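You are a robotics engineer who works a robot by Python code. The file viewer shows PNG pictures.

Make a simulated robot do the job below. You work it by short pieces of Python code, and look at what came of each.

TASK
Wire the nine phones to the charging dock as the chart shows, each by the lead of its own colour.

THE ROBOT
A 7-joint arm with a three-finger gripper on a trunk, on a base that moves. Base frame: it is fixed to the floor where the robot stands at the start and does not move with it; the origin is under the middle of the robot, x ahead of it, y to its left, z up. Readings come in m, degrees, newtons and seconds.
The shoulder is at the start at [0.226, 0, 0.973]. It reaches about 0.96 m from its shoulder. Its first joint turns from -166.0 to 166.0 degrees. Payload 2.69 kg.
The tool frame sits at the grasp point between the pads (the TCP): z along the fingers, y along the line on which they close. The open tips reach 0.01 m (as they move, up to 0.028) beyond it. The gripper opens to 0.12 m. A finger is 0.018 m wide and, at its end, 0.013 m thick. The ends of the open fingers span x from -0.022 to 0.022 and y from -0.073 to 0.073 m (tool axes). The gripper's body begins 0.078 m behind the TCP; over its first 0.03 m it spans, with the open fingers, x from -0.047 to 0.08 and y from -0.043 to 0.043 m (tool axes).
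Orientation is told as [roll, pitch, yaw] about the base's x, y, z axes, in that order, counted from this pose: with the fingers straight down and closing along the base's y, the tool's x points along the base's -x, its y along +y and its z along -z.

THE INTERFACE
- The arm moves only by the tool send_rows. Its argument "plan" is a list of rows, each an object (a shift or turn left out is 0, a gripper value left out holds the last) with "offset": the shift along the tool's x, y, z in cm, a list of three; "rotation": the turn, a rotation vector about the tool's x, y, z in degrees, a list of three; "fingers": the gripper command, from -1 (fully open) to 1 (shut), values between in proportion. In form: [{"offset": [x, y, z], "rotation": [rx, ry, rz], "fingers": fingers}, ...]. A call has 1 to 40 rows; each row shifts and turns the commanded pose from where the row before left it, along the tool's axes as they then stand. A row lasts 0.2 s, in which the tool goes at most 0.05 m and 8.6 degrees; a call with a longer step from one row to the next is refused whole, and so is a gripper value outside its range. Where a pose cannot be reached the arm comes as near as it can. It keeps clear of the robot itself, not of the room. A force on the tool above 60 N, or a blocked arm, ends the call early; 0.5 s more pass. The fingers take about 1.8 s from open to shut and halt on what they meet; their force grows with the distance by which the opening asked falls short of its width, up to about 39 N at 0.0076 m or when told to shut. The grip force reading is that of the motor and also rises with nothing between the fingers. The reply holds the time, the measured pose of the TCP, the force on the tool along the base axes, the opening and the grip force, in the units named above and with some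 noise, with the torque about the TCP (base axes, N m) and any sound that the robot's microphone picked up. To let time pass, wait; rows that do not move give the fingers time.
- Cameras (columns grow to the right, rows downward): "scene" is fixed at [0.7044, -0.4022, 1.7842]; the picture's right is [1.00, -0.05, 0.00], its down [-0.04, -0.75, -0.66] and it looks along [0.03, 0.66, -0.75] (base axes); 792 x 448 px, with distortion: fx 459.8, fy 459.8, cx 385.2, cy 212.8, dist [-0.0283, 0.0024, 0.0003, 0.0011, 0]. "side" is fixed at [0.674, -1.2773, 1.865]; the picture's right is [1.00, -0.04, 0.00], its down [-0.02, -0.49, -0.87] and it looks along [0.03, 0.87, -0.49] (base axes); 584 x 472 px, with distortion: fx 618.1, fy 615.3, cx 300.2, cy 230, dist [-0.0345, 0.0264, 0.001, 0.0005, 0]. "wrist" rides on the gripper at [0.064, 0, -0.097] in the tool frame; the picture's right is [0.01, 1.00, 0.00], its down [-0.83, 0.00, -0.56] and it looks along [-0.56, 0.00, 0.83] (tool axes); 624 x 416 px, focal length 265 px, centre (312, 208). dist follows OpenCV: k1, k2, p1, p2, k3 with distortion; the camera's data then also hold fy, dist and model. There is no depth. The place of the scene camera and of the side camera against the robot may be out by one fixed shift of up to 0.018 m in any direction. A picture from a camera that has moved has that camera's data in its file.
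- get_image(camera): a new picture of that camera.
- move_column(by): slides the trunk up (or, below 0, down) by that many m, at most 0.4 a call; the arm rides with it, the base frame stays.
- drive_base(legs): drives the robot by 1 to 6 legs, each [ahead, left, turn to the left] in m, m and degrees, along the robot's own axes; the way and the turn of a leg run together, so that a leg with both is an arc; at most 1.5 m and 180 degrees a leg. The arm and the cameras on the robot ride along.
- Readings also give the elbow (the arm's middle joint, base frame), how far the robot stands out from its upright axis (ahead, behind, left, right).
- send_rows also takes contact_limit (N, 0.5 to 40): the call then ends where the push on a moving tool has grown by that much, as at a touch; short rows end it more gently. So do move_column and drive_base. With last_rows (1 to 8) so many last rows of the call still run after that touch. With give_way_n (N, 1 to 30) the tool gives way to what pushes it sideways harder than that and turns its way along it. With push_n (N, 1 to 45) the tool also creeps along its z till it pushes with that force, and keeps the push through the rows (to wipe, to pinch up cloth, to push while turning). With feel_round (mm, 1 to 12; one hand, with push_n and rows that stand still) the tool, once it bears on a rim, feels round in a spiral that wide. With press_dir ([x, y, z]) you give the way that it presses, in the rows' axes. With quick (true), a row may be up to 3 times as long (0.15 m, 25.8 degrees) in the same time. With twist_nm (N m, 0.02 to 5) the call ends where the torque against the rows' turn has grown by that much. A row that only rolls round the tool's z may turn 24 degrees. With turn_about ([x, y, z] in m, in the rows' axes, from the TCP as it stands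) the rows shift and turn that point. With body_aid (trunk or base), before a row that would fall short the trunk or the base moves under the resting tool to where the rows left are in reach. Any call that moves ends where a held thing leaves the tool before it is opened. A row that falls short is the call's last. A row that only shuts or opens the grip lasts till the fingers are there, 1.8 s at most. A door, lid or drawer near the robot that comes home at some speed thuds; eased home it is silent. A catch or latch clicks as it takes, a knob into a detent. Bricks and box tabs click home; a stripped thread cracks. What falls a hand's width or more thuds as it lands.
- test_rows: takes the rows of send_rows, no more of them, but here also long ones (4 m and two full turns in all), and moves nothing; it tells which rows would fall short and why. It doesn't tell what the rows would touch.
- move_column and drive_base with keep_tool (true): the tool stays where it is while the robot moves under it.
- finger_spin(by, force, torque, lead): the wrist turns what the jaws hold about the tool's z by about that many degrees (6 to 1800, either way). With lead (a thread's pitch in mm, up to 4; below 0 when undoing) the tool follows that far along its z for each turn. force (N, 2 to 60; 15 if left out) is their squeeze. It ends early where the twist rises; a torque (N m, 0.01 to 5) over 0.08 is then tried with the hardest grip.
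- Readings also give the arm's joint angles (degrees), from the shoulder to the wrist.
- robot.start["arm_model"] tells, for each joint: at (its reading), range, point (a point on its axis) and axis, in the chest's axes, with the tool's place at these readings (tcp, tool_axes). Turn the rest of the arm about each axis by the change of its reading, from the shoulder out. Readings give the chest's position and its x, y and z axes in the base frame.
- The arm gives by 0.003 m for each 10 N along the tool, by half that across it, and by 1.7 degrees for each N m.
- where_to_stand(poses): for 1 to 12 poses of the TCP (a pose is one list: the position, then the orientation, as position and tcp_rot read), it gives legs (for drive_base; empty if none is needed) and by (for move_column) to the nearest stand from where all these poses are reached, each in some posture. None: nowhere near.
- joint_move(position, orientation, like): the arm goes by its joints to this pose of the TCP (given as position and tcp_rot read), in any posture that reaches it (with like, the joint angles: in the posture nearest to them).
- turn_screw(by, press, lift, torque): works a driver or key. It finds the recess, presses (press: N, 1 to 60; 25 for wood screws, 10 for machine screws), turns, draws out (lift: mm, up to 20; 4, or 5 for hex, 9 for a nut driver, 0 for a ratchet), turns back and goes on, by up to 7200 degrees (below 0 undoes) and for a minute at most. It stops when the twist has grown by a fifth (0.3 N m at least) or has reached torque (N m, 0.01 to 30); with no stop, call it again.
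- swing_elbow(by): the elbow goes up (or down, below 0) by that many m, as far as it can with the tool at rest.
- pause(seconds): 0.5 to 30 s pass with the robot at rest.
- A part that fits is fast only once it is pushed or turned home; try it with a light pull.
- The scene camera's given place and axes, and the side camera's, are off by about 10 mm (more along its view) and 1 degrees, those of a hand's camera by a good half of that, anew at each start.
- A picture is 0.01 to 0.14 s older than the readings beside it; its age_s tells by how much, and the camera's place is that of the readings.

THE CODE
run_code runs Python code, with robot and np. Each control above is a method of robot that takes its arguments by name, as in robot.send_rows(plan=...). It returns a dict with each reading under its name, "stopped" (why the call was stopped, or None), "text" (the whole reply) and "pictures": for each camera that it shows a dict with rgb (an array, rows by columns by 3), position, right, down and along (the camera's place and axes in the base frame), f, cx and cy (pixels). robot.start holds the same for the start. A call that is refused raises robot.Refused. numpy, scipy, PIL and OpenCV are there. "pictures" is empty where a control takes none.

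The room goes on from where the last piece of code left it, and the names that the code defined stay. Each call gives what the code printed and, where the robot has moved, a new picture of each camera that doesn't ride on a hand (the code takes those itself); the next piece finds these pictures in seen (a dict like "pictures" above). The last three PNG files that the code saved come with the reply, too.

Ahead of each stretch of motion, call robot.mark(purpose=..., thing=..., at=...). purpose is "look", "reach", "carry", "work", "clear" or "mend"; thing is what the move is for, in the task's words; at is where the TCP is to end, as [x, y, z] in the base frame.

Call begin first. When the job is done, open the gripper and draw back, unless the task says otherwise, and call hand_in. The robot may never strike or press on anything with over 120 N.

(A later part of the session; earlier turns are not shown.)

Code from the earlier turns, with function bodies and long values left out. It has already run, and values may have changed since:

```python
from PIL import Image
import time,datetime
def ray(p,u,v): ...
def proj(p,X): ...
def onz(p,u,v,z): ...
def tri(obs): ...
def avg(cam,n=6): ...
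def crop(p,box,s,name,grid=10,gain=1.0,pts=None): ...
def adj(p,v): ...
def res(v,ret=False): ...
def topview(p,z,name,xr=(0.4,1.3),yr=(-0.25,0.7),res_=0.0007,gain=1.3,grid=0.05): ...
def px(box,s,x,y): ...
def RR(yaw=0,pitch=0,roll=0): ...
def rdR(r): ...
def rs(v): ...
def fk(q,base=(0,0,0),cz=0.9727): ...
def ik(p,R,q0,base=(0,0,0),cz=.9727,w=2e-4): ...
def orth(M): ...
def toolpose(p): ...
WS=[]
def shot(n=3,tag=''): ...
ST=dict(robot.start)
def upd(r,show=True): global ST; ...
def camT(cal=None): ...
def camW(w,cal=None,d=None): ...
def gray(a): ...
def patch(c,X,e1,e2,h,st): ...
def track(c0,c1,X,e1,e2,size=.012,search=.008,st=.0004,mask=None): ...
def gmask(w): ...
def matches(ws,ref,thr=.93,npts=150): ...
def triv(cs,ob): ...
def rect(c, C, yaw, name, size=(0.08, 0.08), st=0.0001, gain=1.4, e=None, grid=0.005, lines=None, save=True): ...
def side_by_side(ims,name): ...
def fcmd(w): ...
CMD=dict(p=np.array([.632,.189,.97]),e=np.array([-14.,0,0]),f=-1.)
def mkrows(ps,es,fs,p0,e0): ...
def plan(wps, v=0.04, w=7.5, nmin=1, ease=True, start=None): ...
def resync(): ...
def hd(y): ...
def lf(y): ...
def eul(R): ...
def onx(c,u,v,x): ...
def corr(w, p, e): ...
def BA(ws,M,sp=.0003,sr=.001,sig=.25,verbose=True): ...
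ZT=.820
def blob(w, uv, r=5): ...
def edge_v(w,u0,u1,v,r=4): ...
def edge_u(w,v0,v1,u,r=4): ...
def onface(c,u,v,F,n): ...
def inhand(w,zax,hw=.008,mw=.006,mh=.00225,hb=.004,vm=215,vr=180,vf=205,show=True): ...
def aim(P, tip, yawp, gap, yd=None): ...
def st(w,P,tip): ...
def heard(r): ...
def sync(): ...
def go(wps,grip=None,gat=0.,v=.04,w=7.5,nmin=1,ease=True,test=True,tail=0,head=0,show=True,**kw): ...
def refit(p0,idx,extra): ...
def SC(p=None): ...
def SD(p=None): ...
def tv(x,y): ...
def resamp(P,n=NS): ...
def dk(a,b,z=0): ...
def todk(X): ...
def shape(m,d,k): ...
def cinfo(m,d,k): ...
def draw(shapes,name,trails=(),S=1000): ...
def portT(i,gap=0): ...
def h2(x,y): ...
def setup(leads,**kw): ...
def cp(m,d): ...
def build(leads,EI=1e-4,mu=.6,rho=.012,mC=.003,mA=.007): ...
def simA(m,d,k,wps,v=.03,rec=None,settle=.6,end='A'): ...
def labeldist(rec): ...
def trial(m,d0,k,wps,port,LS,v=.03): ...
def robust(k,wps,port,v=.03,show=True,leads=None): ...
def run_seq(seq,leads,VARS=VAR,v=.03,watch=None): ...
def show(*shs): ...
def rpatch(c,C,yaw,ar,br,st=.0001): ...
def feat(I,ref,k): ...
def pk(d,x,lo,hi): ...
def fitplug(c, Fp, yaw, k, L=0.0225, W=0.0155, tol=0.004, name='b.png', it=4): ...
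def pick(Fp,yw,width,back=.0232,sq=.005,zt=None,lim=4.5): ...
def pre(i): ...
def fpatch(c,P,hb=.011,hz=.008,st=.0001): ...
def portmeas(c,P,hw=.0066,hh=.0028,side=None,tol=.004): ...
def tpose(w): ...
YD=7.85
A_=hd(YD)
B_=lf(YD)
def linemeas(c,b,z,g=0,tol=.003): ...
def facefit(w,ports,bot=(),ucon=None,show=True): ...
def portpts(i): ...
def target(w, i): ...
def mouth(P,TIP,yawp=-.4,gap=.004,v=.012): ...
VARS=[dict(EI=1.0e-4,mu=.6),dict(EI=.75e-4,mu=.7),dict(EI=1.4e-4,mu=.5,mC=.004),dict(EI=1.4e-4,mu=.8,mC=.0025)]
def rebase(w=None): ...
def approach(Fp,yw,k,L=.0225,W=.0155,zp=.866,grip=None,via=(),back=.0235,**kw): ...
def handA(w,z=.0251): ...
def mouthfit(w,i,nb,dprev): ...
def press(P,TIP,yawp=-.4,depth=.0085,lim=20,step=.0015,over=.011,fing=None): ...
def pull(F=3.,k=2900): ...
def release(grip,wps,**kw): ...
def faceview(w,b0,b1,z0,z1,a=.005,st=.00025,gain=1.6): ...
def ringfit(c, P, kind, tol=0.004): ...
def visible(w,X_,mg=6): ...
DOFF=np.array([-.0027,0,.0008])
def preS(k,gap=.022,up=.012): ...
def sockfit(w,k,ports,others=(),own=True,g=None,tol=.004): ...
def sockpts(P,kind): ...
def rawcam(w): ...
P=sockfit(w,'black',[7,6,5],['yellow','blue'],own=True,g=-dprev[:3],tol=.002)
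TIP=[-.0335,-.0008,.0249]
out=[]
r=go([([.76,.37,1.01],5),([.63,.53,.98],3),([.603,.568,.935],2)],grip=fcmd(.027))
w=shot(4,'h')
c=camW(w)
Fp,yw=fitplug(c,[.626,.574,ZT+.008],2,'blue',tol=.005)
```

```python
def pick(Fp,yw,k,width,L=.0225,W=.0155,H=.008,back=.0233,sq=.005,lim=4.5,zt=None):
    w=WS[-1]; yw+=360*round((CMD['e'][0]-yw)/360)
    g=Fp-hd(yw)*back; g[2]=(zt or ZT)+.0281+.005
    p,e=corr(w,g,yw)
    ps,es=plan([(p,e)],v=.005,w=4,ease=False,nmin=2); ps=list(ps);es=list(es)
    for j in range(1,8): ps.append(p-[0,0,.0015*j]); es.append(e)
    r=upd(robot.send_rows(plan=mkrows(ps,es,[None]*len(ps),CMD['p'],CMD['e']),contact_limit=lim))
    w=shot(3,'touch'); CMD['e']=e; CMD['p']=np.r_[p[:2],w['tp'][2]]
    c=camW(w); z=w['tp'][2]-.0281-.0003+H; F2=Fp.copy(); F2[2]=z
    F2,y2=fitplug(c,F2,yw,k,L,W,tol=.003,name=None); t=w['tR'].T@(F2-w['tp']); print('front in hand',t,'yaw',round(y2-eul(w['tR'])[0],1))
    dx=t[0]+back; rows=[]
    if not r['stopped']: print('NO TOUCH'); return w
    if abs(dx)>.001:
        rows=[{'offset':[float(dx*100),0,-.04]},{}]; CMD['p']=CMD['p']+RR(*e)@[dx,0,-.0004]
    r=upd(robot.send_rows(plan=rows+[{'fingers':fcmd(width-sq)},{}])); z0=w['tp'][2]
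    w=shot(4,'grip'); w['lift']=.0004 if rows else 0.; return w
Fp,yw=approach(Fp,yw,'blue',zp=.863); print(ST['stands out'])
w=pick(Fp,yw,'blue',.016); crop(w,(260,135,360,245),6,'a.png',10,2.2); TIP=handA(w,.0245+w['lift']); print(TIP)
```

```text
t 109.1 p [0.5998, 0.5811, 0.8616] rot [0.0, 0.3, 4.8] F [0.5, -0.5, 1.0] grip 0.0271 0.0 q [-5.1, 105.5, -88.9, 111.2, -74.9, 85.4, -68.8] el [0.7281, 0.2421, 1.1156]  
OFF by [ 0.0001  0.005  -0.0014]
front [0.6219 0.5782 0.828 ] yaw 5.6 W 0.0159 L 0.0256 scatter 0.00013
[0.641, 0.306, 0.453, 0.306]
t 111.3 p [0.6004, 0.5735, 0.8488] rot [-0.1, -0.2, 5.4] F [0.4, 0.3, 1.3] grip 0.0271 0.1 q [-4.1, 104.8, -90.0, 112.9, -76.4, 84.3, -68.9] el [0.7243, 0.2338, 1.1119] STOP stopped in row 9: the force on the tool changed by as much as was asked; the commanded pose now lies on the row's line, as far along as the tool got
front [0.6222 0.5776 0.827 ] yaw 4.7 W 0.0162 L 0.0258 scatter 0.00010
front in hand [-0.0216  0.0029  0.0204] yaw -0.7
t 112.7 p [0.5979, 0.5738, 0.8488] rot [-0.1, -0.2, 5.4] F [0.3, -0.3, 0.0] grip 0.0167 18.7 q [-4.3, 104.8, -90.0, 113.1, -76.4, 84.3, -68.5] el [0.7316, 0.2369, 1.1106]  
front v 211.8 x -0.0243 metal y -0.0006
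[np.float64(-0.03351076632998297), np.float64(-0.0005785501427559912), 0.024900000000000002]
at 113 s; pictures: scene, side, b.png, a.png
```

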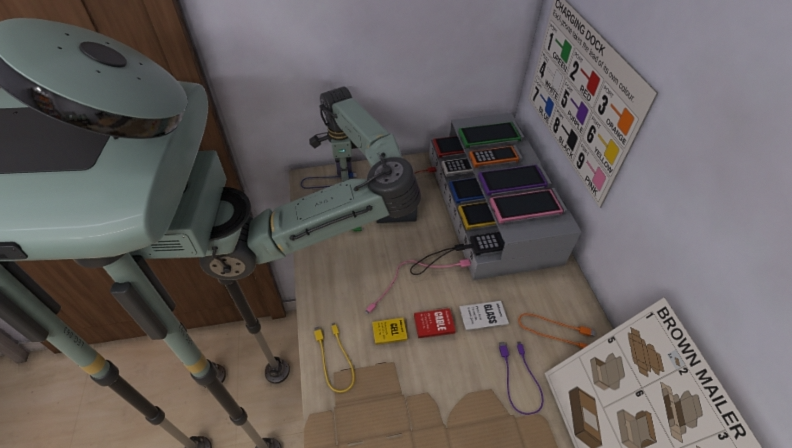

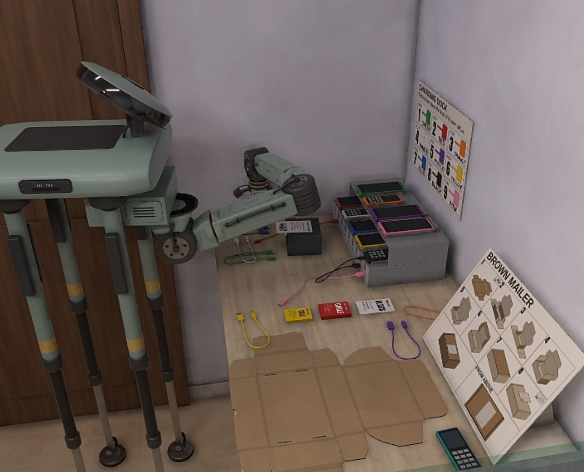

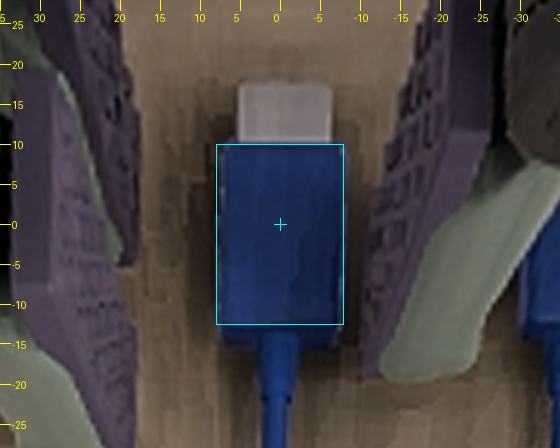

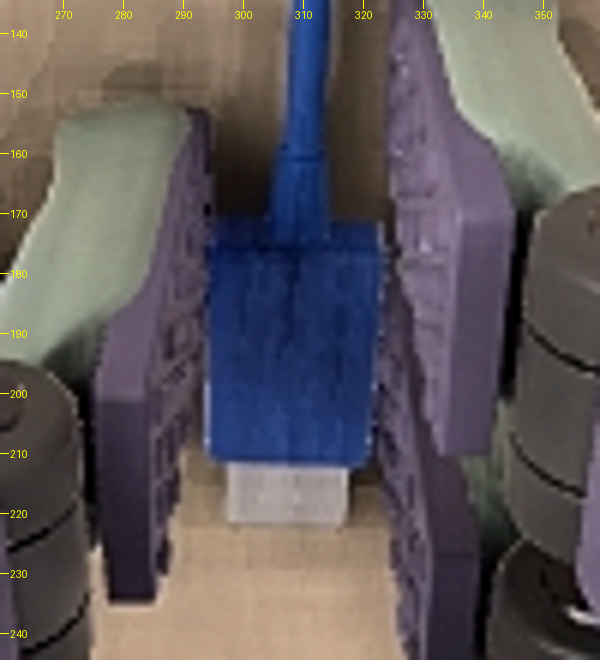

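```python
rebase(); robot.mark(purpose='carry',thing='blue lead to port 7',at=[float(x) for x in portT(7)])
r=go([([.603,.568,.93],None),([.612,.556,1.10],None),([.62,.45,1.135],5),([.635,.30,1.135],8),([.645,.225,1.12],8)],v=.03)
if r:
    time.sleep(1); shot(1); WS.pop(); w=shot(3,'apex'); crop(w,(0,0,624,416),1.6,'a.png',0,1.2); crop(avg('side',3),(210,170,380,320),6,'b.png',20,1.3)
```

```text
t 117.6 p [0.6439, 0.225, 1.1192] rot [0.2, -0.3, 8.0] F [0.4, 0.3, 0.5] grip 0.0167 18.9 q [57.5, 111.7, -41.4, 119.1, -43.1, 115.1, -105.3] el [0.5792, -0.0853, 1.1767]
at 120 s; pictures: scene, side, a.png, b.png
```

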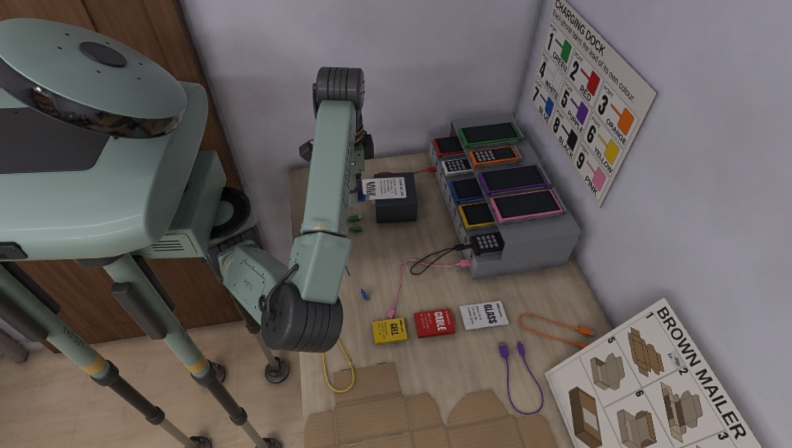

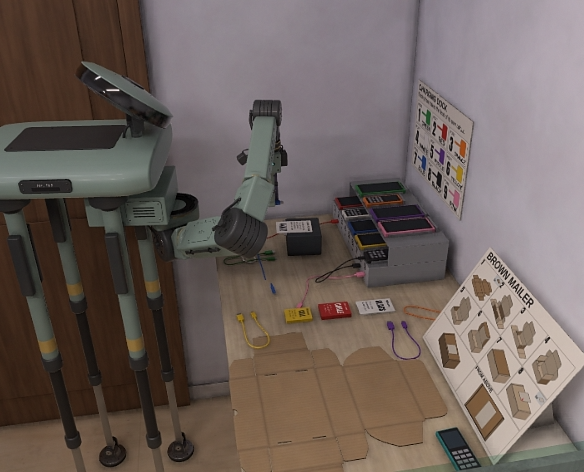

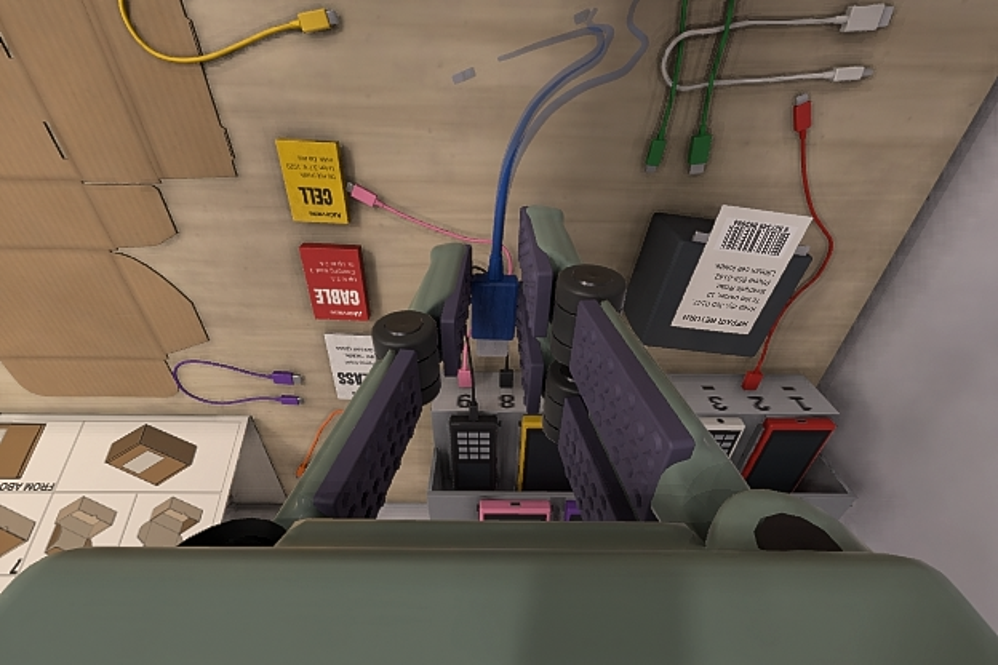

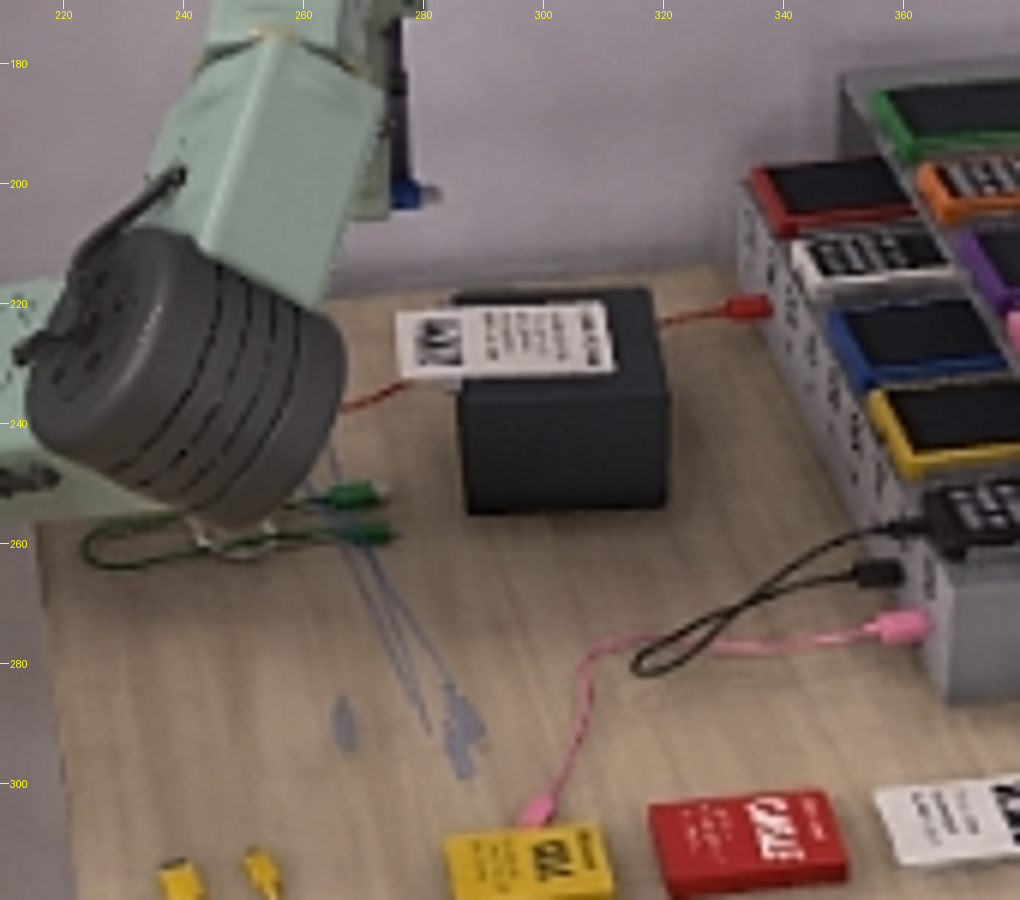

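```python
def bluepos(p,box):
    a=p['rgb'][box[1]:box[3],box[0]:box[2]].astype(int); m=(a[...,2]>a[...,0]+35)&(a[...,2]>a[...,1]+15)
    v,u=np.nonzero(m)
    if not len(v): return None
    s=v>v.max()-6; return round(u[s].mean()+box[0],1),round(v[s].mean()+box[1],1)
for i in range(3):
    r=robot.pause(seconds=2); print(r['clock'],[bluepos(robot.get_image(camera='side')['pictures']['side'],(215,262,330,330)) for j in range(4)])
w=shot(1,'apex'); crop(w,(150,0,450,170),4,'a.png',0,1.2); crop(avg('side',1),(210,170,380,320),6,'b.png',20,1.3)
```

```text
123.5 [None, None, None, None]
125.5 [None, None, None, None]
127.5 [None, None, None, None]
at 128 s; pictures: scene, side, a.png, b.png
```

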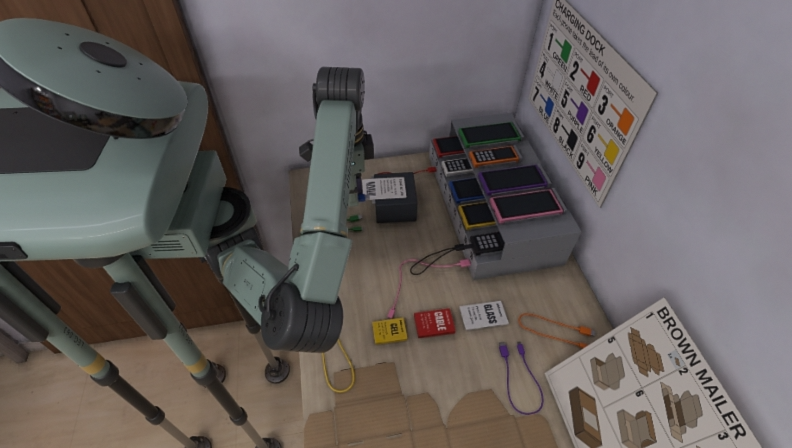

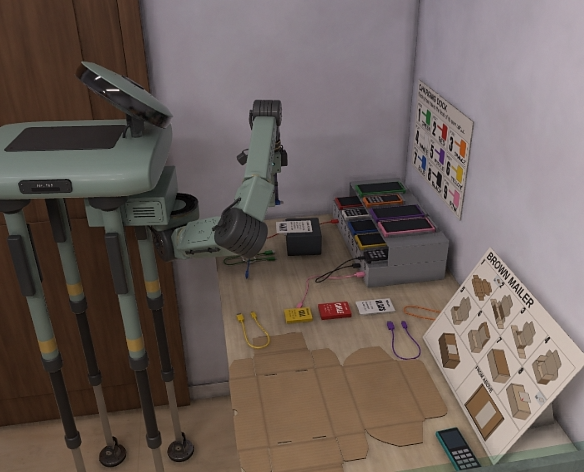

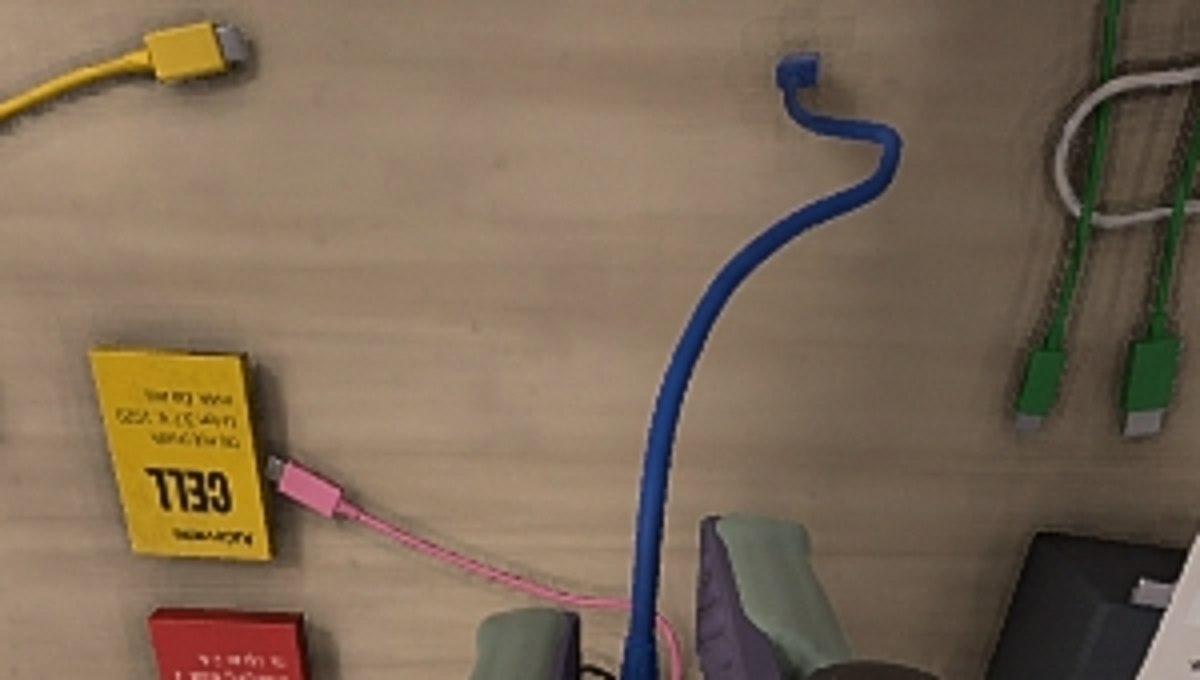

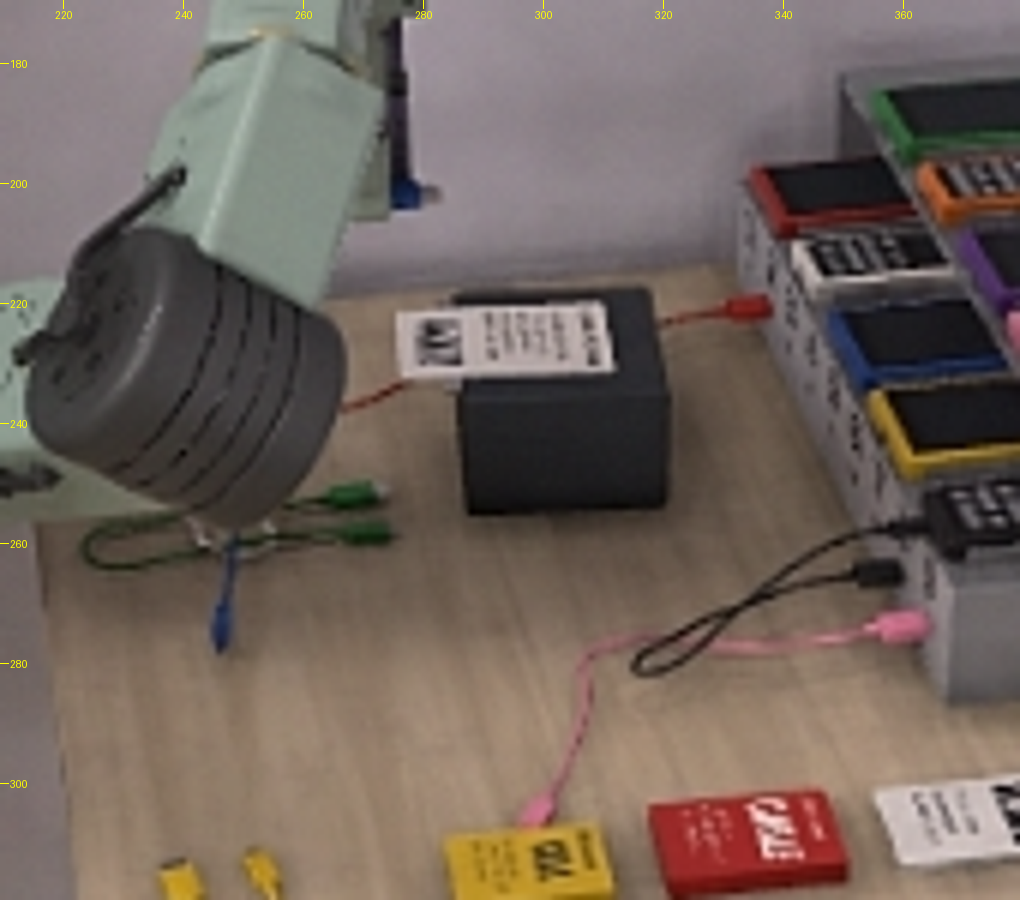

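```python
c=camW(WS[-1]); D2=SD(); print(tri([(c,349.5,17),(D2,246,274)]),onz(D2,246,278.5,ZT))
def setdamp(m,f): 
    for j in range(m.njnt):
        if m.jnt_type[j]==1: a=m.jnt_dofadr[j]; m.dof_damping[a:a+3]=m.jnt_stiffness[j]*f
VB=[dict(EI=.75e-4,mu=.6),dict(EI=.6e-4,mu=.7),dict(EI=.9e-4,mu=.6,mC=.004)]
stt=[]
for va in VB:
    m,d=setup(['blue'],**va)
    simA(m,d,'blue',[([.603,.568,.93],None),([.612,.556,1.10],None),([.62,.45,1.15],5),([.615,.26,1.15],8)],v=.02,settle=3)
    print(va,'free tip',shape(m,d,'blue')[-1])
    simA(m,d,'blue',[([.615,.26,1.117],8),([.644,.225,1.119],8)],v=.01); s=shape(m,d,'blue'); print('  tip',s[-1],'kink',s[11],proj(c,s[11])); setdamp(m,.015); stt.append((m,d))
out=[]
for wp in [[([.655,.17,1.11],8),([.68,.19,1.075],12),([.715,.28,1.02],12),([.78,.32,.95],YD)],
           [([.67,.16,1.105],-10),([.70,.19,1.07],10),([.725,.28,1.02],12),([.785,.32,.95],YD)],
           [([.67,.23,1.085],8),([.72,.29,1.02],12),([.78,.32,.95],YD)]]:
    sh=[]
    for m,d in stt:
        e=cp(m,d); rec=[]; simA(m,e,'blue',wp+[pre(7)],rec=rec,v=.02); simA(m,e,'blue',[(portT(7),YD)],v=.012); print('   ',cinfo(m,e,'blue'),labeldist(rec)); sh.append(('blue',shape(m,e,'blue')))
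    out.append(sh); print()
side_by_side([draw(s,None).crop((200,250,650,750)) for s in out],'a.png')
```

```text
(array([0.5649, 0.2588, 0.8397]), [array([ 0.3, -1.9]), array([ 0.6, -0. ])]) [0.5618 0.2642 0.82  ]
{'EI': 7.5e-05, 'mu': 0.6} free tip [0.5597 0.2354 0.8492]
  tip [0.5829 0.2145 0.8194] kink [0.5706 0.2522 0.9796] [362.6606  16.9751]
{'EI': 6e-05, 'mu': 0.7} free tip [0.555  0.2253 0.845 ]
  tip [0.6063 0.2519 0.8196] kink [0.5738 0.2604 0.9807] [372.4906  24.282 ]
{'EI': 9e-05, 'mu': 0.6, 'mC': 0.004} free tip [0.5534 0.2326 0.8499]
  tip [0.5795 0.2214 0.8191] kink [0.5691 0.2541 0.9804] [365.9814  15.0247]
    (array([0.628, 0.229, 0.823]), array([-0.285,  0.07 ]), 'hd', -145, 'up', np.float64(1.0)) 0.064
    (array([0.613, 0.261, 0.823]), array([-0.296,  0.105]), 'hd', -154, 'up', np.float64(1.0)) 0.091
    (array([0.624, 0.237, 0.823]), array([-0.289,  0.079]), 'hd', -148, 'up', np.float64(1.0)) 0.065

    (array([0.629, 0.227, 0.823]), array([-0.285,  0.069]), 'hd', -145, 'up', np.float64(1.0)) 0.07
    (array([0.613, 0.266, 0.823]), array([-0.296,  0.11 ]), 'hd', -155, 'up', np.float64(1.0)) 0.092
    (array([0.625, 0.234, 0.823]), array([-0.288,  0.077]), 'hd', -147, 'up', np.float64(1.0)) 0.063

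    (array([0.627, 0.232, 0.823]), array([-0.287,  0.074]), 'hd', -146, 'up', np.float64(1.0)) 0.064
    (array([0.613, 0.26 , 0.823]), array([-0.297,  0.104]), 'hd', -172, 'up', np.float64(-1.0)) 0.091
    (array([0.624, 0.237, 0.823]), array([-0.289,  0.079]), 'hd', -148, 'up', np.float64(1.0)) 0.06
at 128 s; pictures: a.png
```

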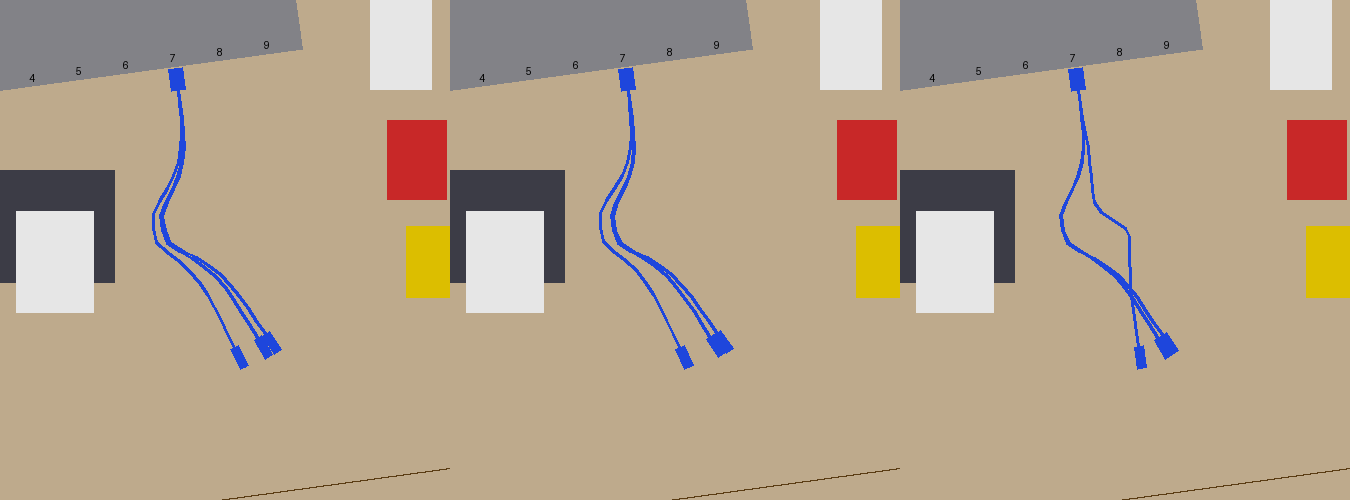

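```python
stt=[]
for va in VB+[dict(EI=.7e-4,mu=.9)]:
    m,d=setup(['blue'],**va)
    simA(m,d,'blue',[([.603,.568,.93],None),([.612,.556,1.10],None),([.62,.45,1.15],5),([.615,.29,1.15],8)],v=.02,settle=4)
    simA(m,d,'blue',[([.615,.29,1.122],8)],v=.004); simA(m,d,'blue',[([.644,.225,1.119],8)],v=.008); s=shape(m,d,'blue'); print('  tip',s[-1],'kink',s[11],proj(c,s[11])); setdamp(m,.015); stt.append((m,d))
for wp in [[([.655,.17,1.11],8),([.68,.19,1.075],12),([.715,.28,1.02],12),([.78,.32,.95],YD)],
           [([.68,.215,1.10],8),([.71,.25,1.06],8),([.745,.31,1.01],8),([.79,.325,.95],YD)],
           [([.675,.21,1.105],-10),([.71,.25,1.06],-10),([.745,.32,1.01],0),([.79,.33,.95],YD)],
           [([.68,.25,1.10],8),([.71,.31,1.06],8),([.745,.335,1.01],8),([.79,.325,.95],YD)]]:
    for m,d in stt:
        e=cp(m,d); rec=[]; simA(m,e,'blue',wp+[pre(7)],rec=rec,v=.02); simA(m,e,'blue',[(portT(7),YD)],v=.012); print('   ',cinfo(m,e,'blue')[1:],labeldist(rec))
    print()
```

```text
tip [0.5901 0.24   0.8192] kink [0.5706 0.2615 0.9814] [375.2213  19.4172]
  tip [0.5656 0.2618 0.8201] kink [0.5723 0.2688 0.9841] [384.8827  24.0713]
  tip [0.5879 0.2485 0.8193] kink [0.5694 0.2643 0.9824] [379.6972  18.1414]
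  tip [0.5746 0.2729 0.8202] kink [0.5777 0.2749 0.9845] [390.6151  34.2665]
    (array([-0.288,  0.077]), 'hd', -147, 'up', np.float64(1.0)) 0.062
    (array([-0.303,  0.117]), 'hd', -162, 'up', np.float64(1.0)) 0.088
    (array([-0.29 ,  0.083]), 'hd', -149, 'up', np.float64(1.0)) 0.066
    (array([-0.305,  0.121]), 'hd', -163, 'up', np.float64(1.0)) 0.091

    (array([-0.291,  0.091]), 'hd', -151, 'up', np.float64(1.0)) 0.046
    (array([-0.303,  0.114]), 'hd', -161, 'up', np.float64(1.0)) 0.045
    (array([-0.293,  0.1  ]), 'hd', -154, 'up', np.float64(1.0)) 0.048
    (array([-0.305,  0.122]), 'hd', -164, 'up', np.float64(1.0)) 0.03

    (array([-0.291,  0.095]), 'hd', -152, 'up', np.float64(1.0)) 0.047
    (array([-0.303,  0.117]), 'hd', -162, 'up', np.float64(1.0)) 0.053
    (array([-0.293,  0.101]), 'hd', -154, 'up', np.float64(1.0)) 0.041
    (array([-0.304,  0.127]), 'hd', -163, 'up', np.float64(1.0)) 0.047

    (array([-0.291,  0.095]), 'hd', -152, 'up', np.float64(1.0)) 0.041
    (array([-0.303,  0.117]), 'hd', -162, 'up', np.float64(1.0)) 0.046
    (array([-0.293,  0.102]), 'hd', -154, 'up', np.float64(1.0)) 0.034
    (array([-0.305,  0.124]), 'hd', -164, 'up', np.float64(1.0)) 0.038
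at 128 s; pictures: none, as the robot has not moved
```

```python
def pre(i): return (portT(i,.009+.022)+DOFF+[0,0,.013],YD)
rebase()
r=go([([.68,.215,1.10],8),([.71,.25,1.06],8),([.745,.31,1.01],8),([.79,.322,.95],YD),pre(7)],v=.022)
w=shot(4,'pre7'); print(w['tp'],eul(w['tR'])); crop(w,(0,0,624,330),1.8,'a.png',0,1.4); crop(avg('side',3),(210,220,380,320),6,'b.png',20,1.3)
w['g']=DOFF; facefit(w,[7,5,4]); P=target(w,7); print(P); TIP=handA(w,TIP[2]); print(TIP)
crop(w,(280,160,340,250),7,'c.png',10,2,pts=proj(camW(w),portpts(7)))
```

```text
t 131.5 p [0.8454, 0.3178, 0.8856] rot [0.0, 0.1, 8.1] F [0.4, 1.0, -0.2] grip 0.0167 18.8 q [36.9, 102.2, -84.1, 105.5, -76.7, 92.4, -118.4] el [0.6875, -0.0038, 1.0976]  
[0.8449 0.317  0.8848] [ 7.9903  0.1377 -0.1535]
pre7 d [ 0.0027 -0.0003 -0.0003  0.0005  0.     -0.0024] res [-0.2 -0.3  0.7  0.2 -0.5  0.1]
[0.9004 0.3253 0.847 ]
front v 211.8 x -0.0243 metal y 0.0003
[np.float64(-0.033493975103269846), np.float64(0.00028228552023451623), 0.024900000000000002]
at 132 s; pictures: scene, side, a.png, b.png, c.png
```

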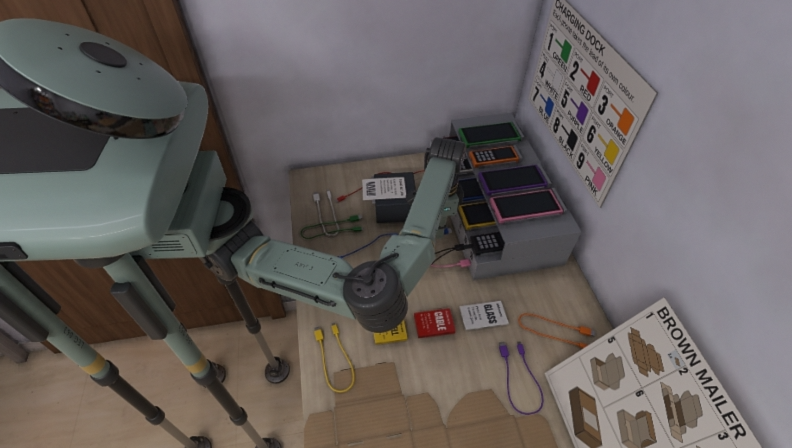

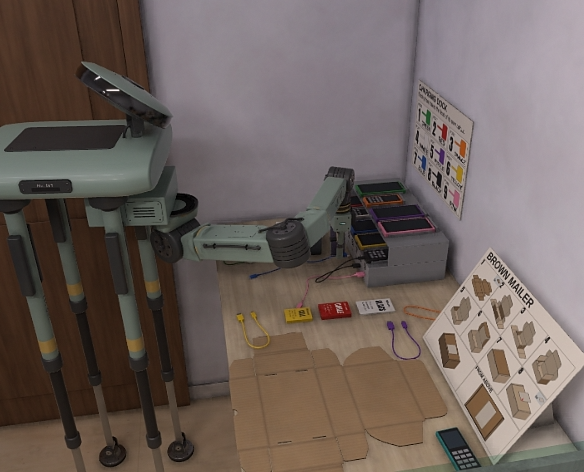

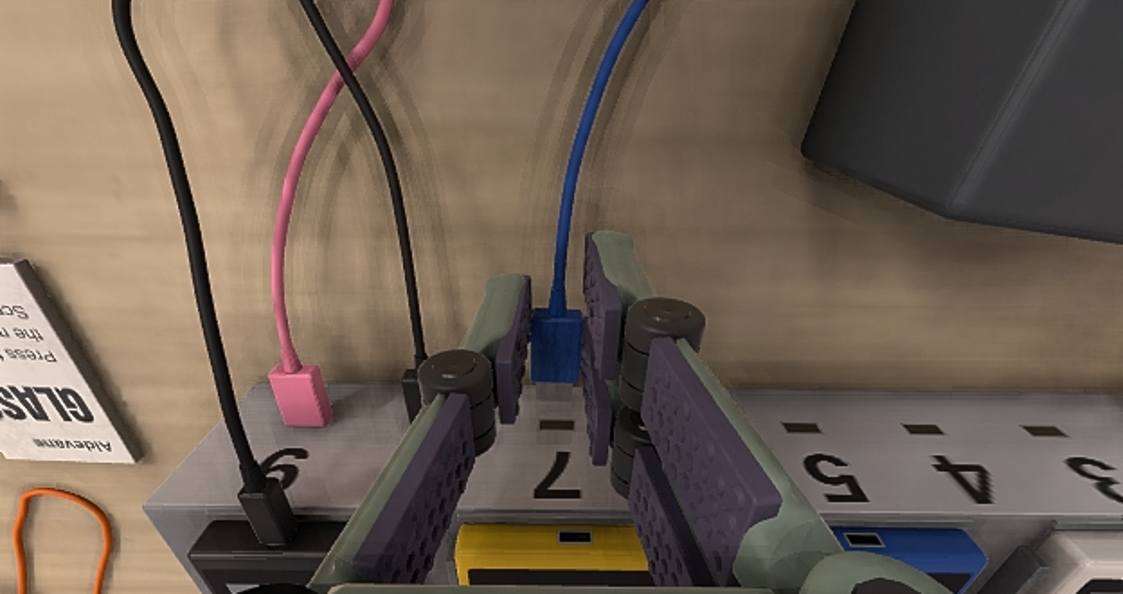

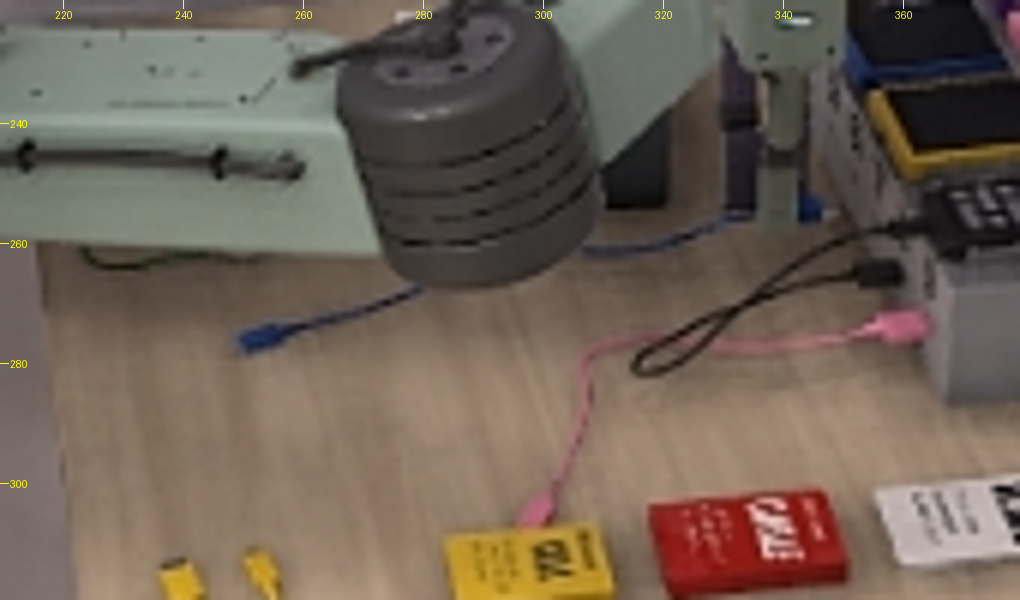

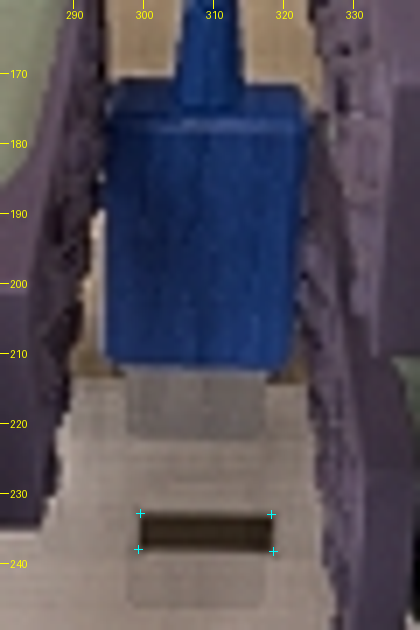

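```python
def pull(F=3.,k=2900):
    for it in range(2):
        f=np.array(ST['ft_force']); d=(F-f@A_)/k
        if it and f@A_>1.6: break
        r=go([(CMD['p']-A_*(d if it==0 else min(d,.0011))+B_*(f@B_)/4000*(it==0),None)],v=max(.0007,d/5),ease=False,test=False,tail=2)
    w=shot(2,'pull'); return r
def insertA(i,nb,TIP,yawp,name):
    global P
    dprev=WS[-1]['d'].copy()
    w=mouth(P,TIP,yawp); P=mouthfit(w,i,nb,dprev); s=st(w,P,TIP); print(P,s); im=[w]
    if abs(s[0][1])>3 or abs(s[0][2])>3: print('far off'); return
    robot.mark(purpose='work',thing='press %s plug into port %d'%(name,i),at=[float(x) for x in portT(i)])
    r=press(P,TIP,yawp); im.append(WS[-1])
    if heard(r): pull(); print(st(WS[-1],P,TIP)); im.append(WS[-1])
    side_by_side([Image.fromarray(np.clip(x['rgb'][160:255,278:340]*2.,0,255).astype(np.uint8)).resize((372,570),Image.BICUBIC) for x in im],'a.png')
TIP=[-.0335,-.0007,.0249]; insertA(7,[5,4],TIP,-1.2,'blue')
```

```text
t 132.4 p [0.863, 0.3206, 0.8718] rot [-0.1, 0.2, 8.9] F [-0.8, 0.2, -0.4] grip 0.0167 19.0 q [35.0, 101.0, -85.9, 102.0, -78.3, 91.8, -121.1] el [0.6937, 0.0028, 1.0894]  
tip-port (array([-3.32,  0.65,  0.08]), array([ 8.81,  0.09, -0.17]))
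mouth d [ 0.0019 -0.     -0.0011  0.0011  0.0001 -0.0011] res [-0.1 -0.4  0.1  0.4]
slot 294.5 315.7 top 229.4 pred [305.0246 229.2892]
[0.9012 0.3249 0.8478] (array([-4.09,  1.17, -0.74]), array([ 8.81,  0.09, -0.17]))
t 135.9 p [0.8778, 0.3231, 0.8732] rot [0.0, 0.7, 9.2] F [-1.7, -0.3, 0.3] grip 0.0167 22.2 q [33.5, 100.8, -86.3, 98.3, -78.2, 92.4, -123.9] el [0.7004, 0.0109, 1.0884] STOP stopped in row 15: the force on the tool changed by as much as was asked; the commanded pose now lies on the row's line, as far along as the tool got
['heard: snap'] [0.02, 0.02, -0.03]
tip-port (array([ 9.25,  0.52, -1.56]), array([9.49, 0.69, 0.05]))
t 137.0 p [0.8775, 0.3227, 0.8729] rot [0.7, 0.1, 9.5] F [2.6, 2.1, -3.5] grip 0.0167 21.2 q [34.2, 100.6, -86.0, 99.1, -78.5, 91.7, -123.8] el [0.7001, 0.0036, 1.0897]  
(array([10.41,  0.59, -0.57]), array([9.44, 0.15, 0.58]))
at 137 s; pictures: scene, side, a.png
```

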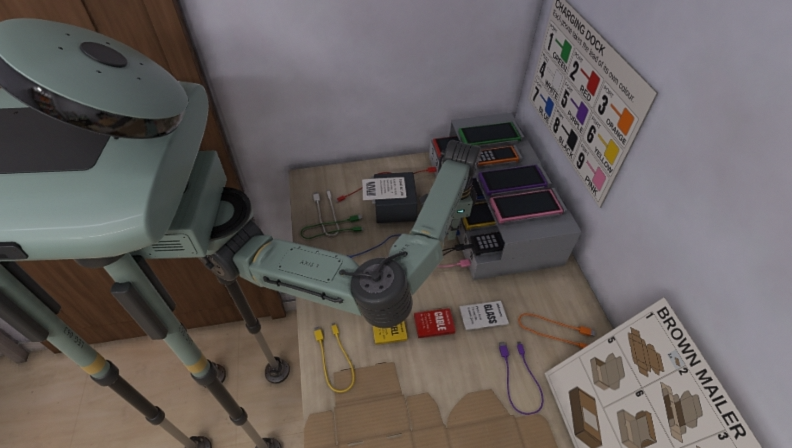

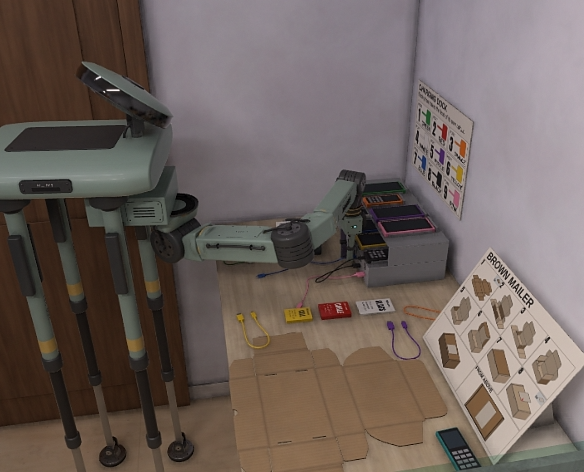

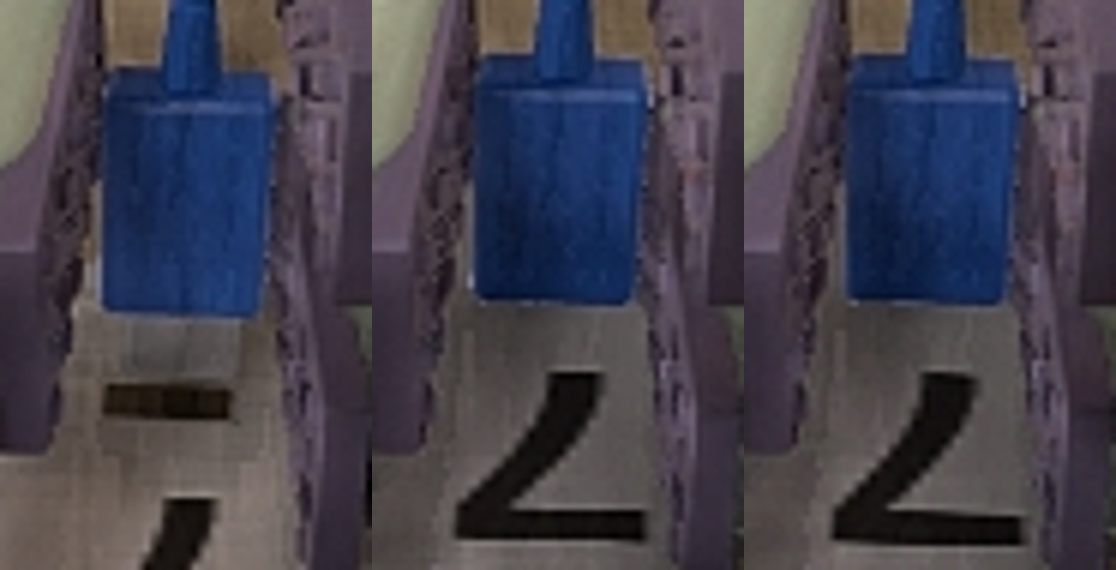

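```python
robot.mark(purpose='clear',thing='blue plug in port 7',at=[0.86,0.32,0.95])
p0=CMD['p']
r=go([(p0+[0,0,.02]-A_*.001,YD),(p0+[0,0,.075]-A_*.015,None),([.79,.24,.985],-45),([.722,.135,.95],-104)],grip=[(fcmd(.025),0),(fcmd(.019),.5)],head=1,w=8.3)
robot.mark(purpose='reach',thing='pink lead, phone plug',at=[0.72,0.13,0.85])
w=shot(4,'h'); c=camW(w); crop(w,(0,0,624,416),1.6,'a.png',0,1.2)
rect(c,[.715,.115,ZT+.006],-104,'b.png',size=(.09,.09),st=.000125,gain=1.5); print(w['tp'],eul(w['tR']))
```

```text
t 141.9 p [0.7218, 0.1369, 0.9515] rot [-0.2, -0.1, -104.0] F [0.8, 1.0, -1.3] grip 0.0195 0.1 q [76.8, 109.6, -69.5, 128.2, -61.9, 93.1, -20.0] el [0.4947, -0.1442, 1.1521]  
[0.7203 0.1364 0.9507] [-104.1022   -0.0057   -0.2504]
at 142 s; pictures: scene, side, a.png, b.png
```

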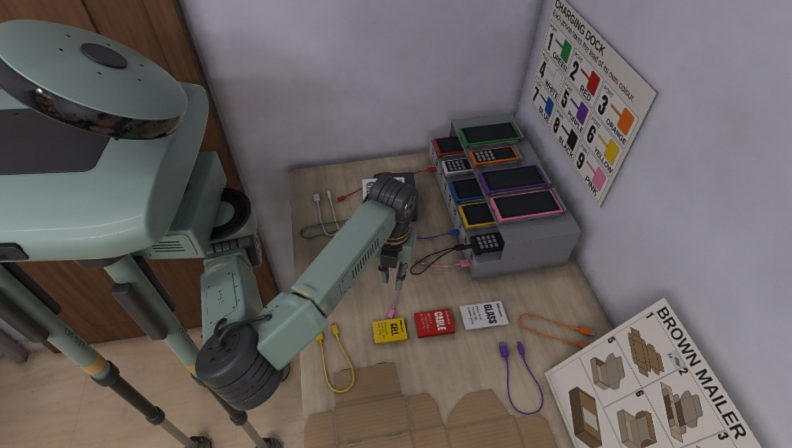

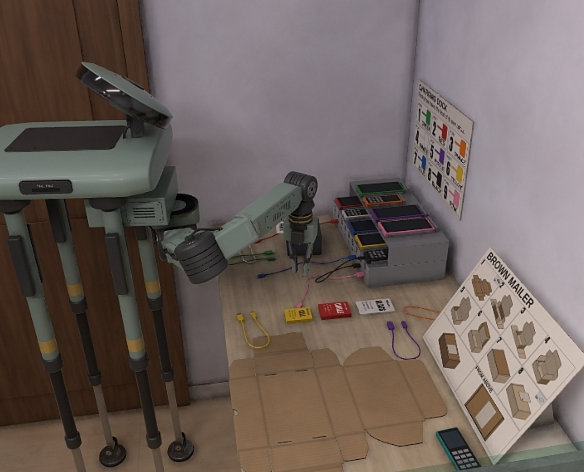

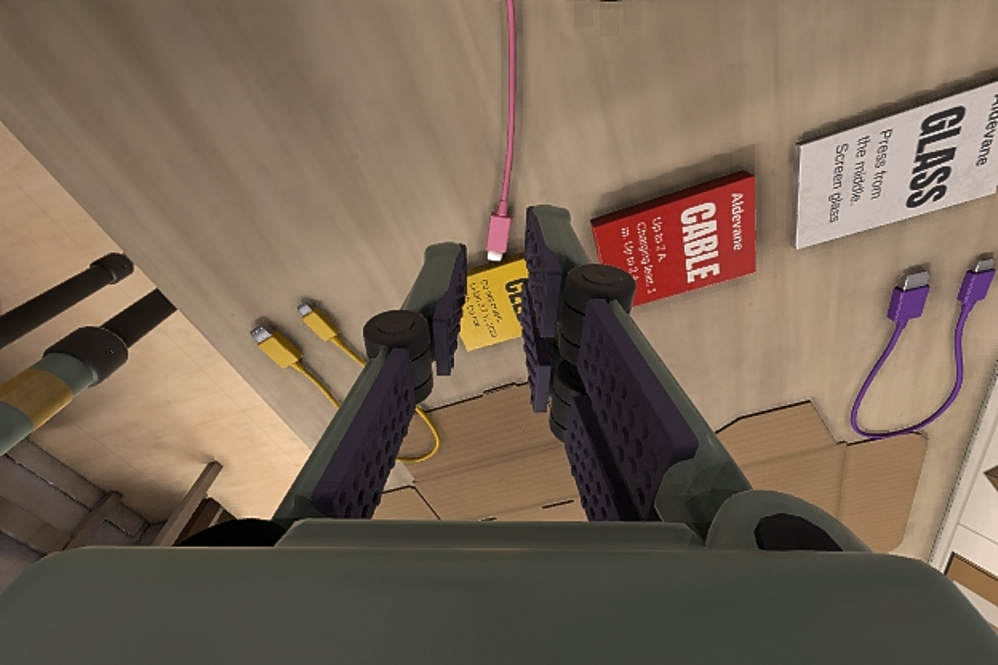

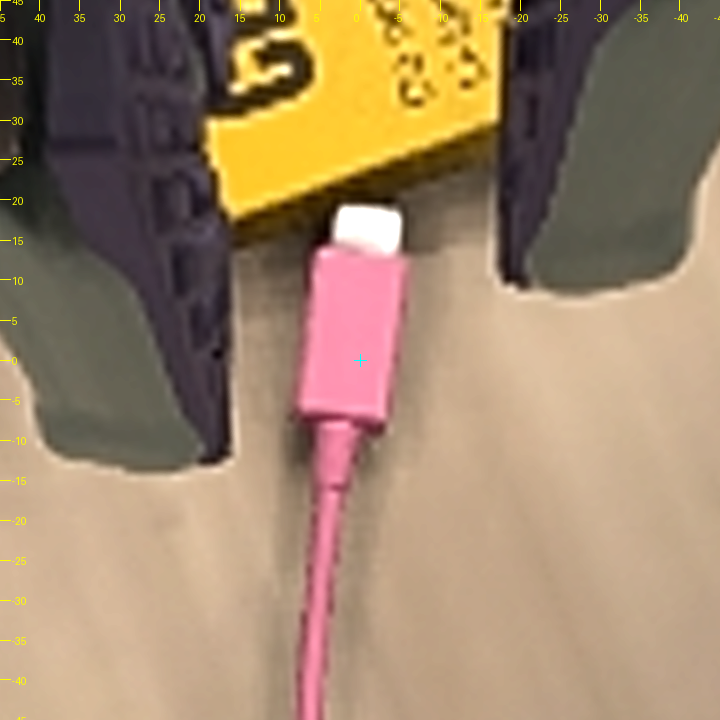

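```python
Fp,yw=fitplug(c,np.array([.715,.115,ZT+.0065])+hd(-104)*.0137,-110,'pink',L=.0205,W=.0115,tol=.003)
rebase(); yg=yw+8; cen=Fp-hd(yw)*.0102; g=cen-hd(yg)*.0135; g[2]=.864
r=go([(g,yg)]); w=shot(4,'pre'); Fp,yw=fitplug(camW(w),Fp,yw,'pink',L=.0205,W=.0115,tol=.003)
cen=Fp-hd(yw)*.0102; print(w['tR'].T@(cen-w['tp']),eul(w['tR'])); crop(w,(260,125,360,235),7,'a.png',10,1.5)
```

```text
front [0.7118 0.1018 0.8265] yaw -110.3 W 0.0129 L 0.0231 scatter 0.00006
t 143.2 p [0.7196, 0.1219, 0.8661] rot [0.1, -0.1, -102.4] F [-0.8, 0.3, 0.0] grip 0.0195 0.1 q [78.0, 103.9, -81.0, 133.8, -73.9, 86.9, -21.1] el [0.4915, -0.1578, 1.1107]  
front [0.7119 0.1034 0.8265] yaw -111.2 W 0.0125 L 0.0235 scatter 0.00005
[-0.0109 -0.0005  0.0379] [-102.2141   -0.1064    0.1026]
at 143 s; pictures: scene, side, b.png, a.png
```

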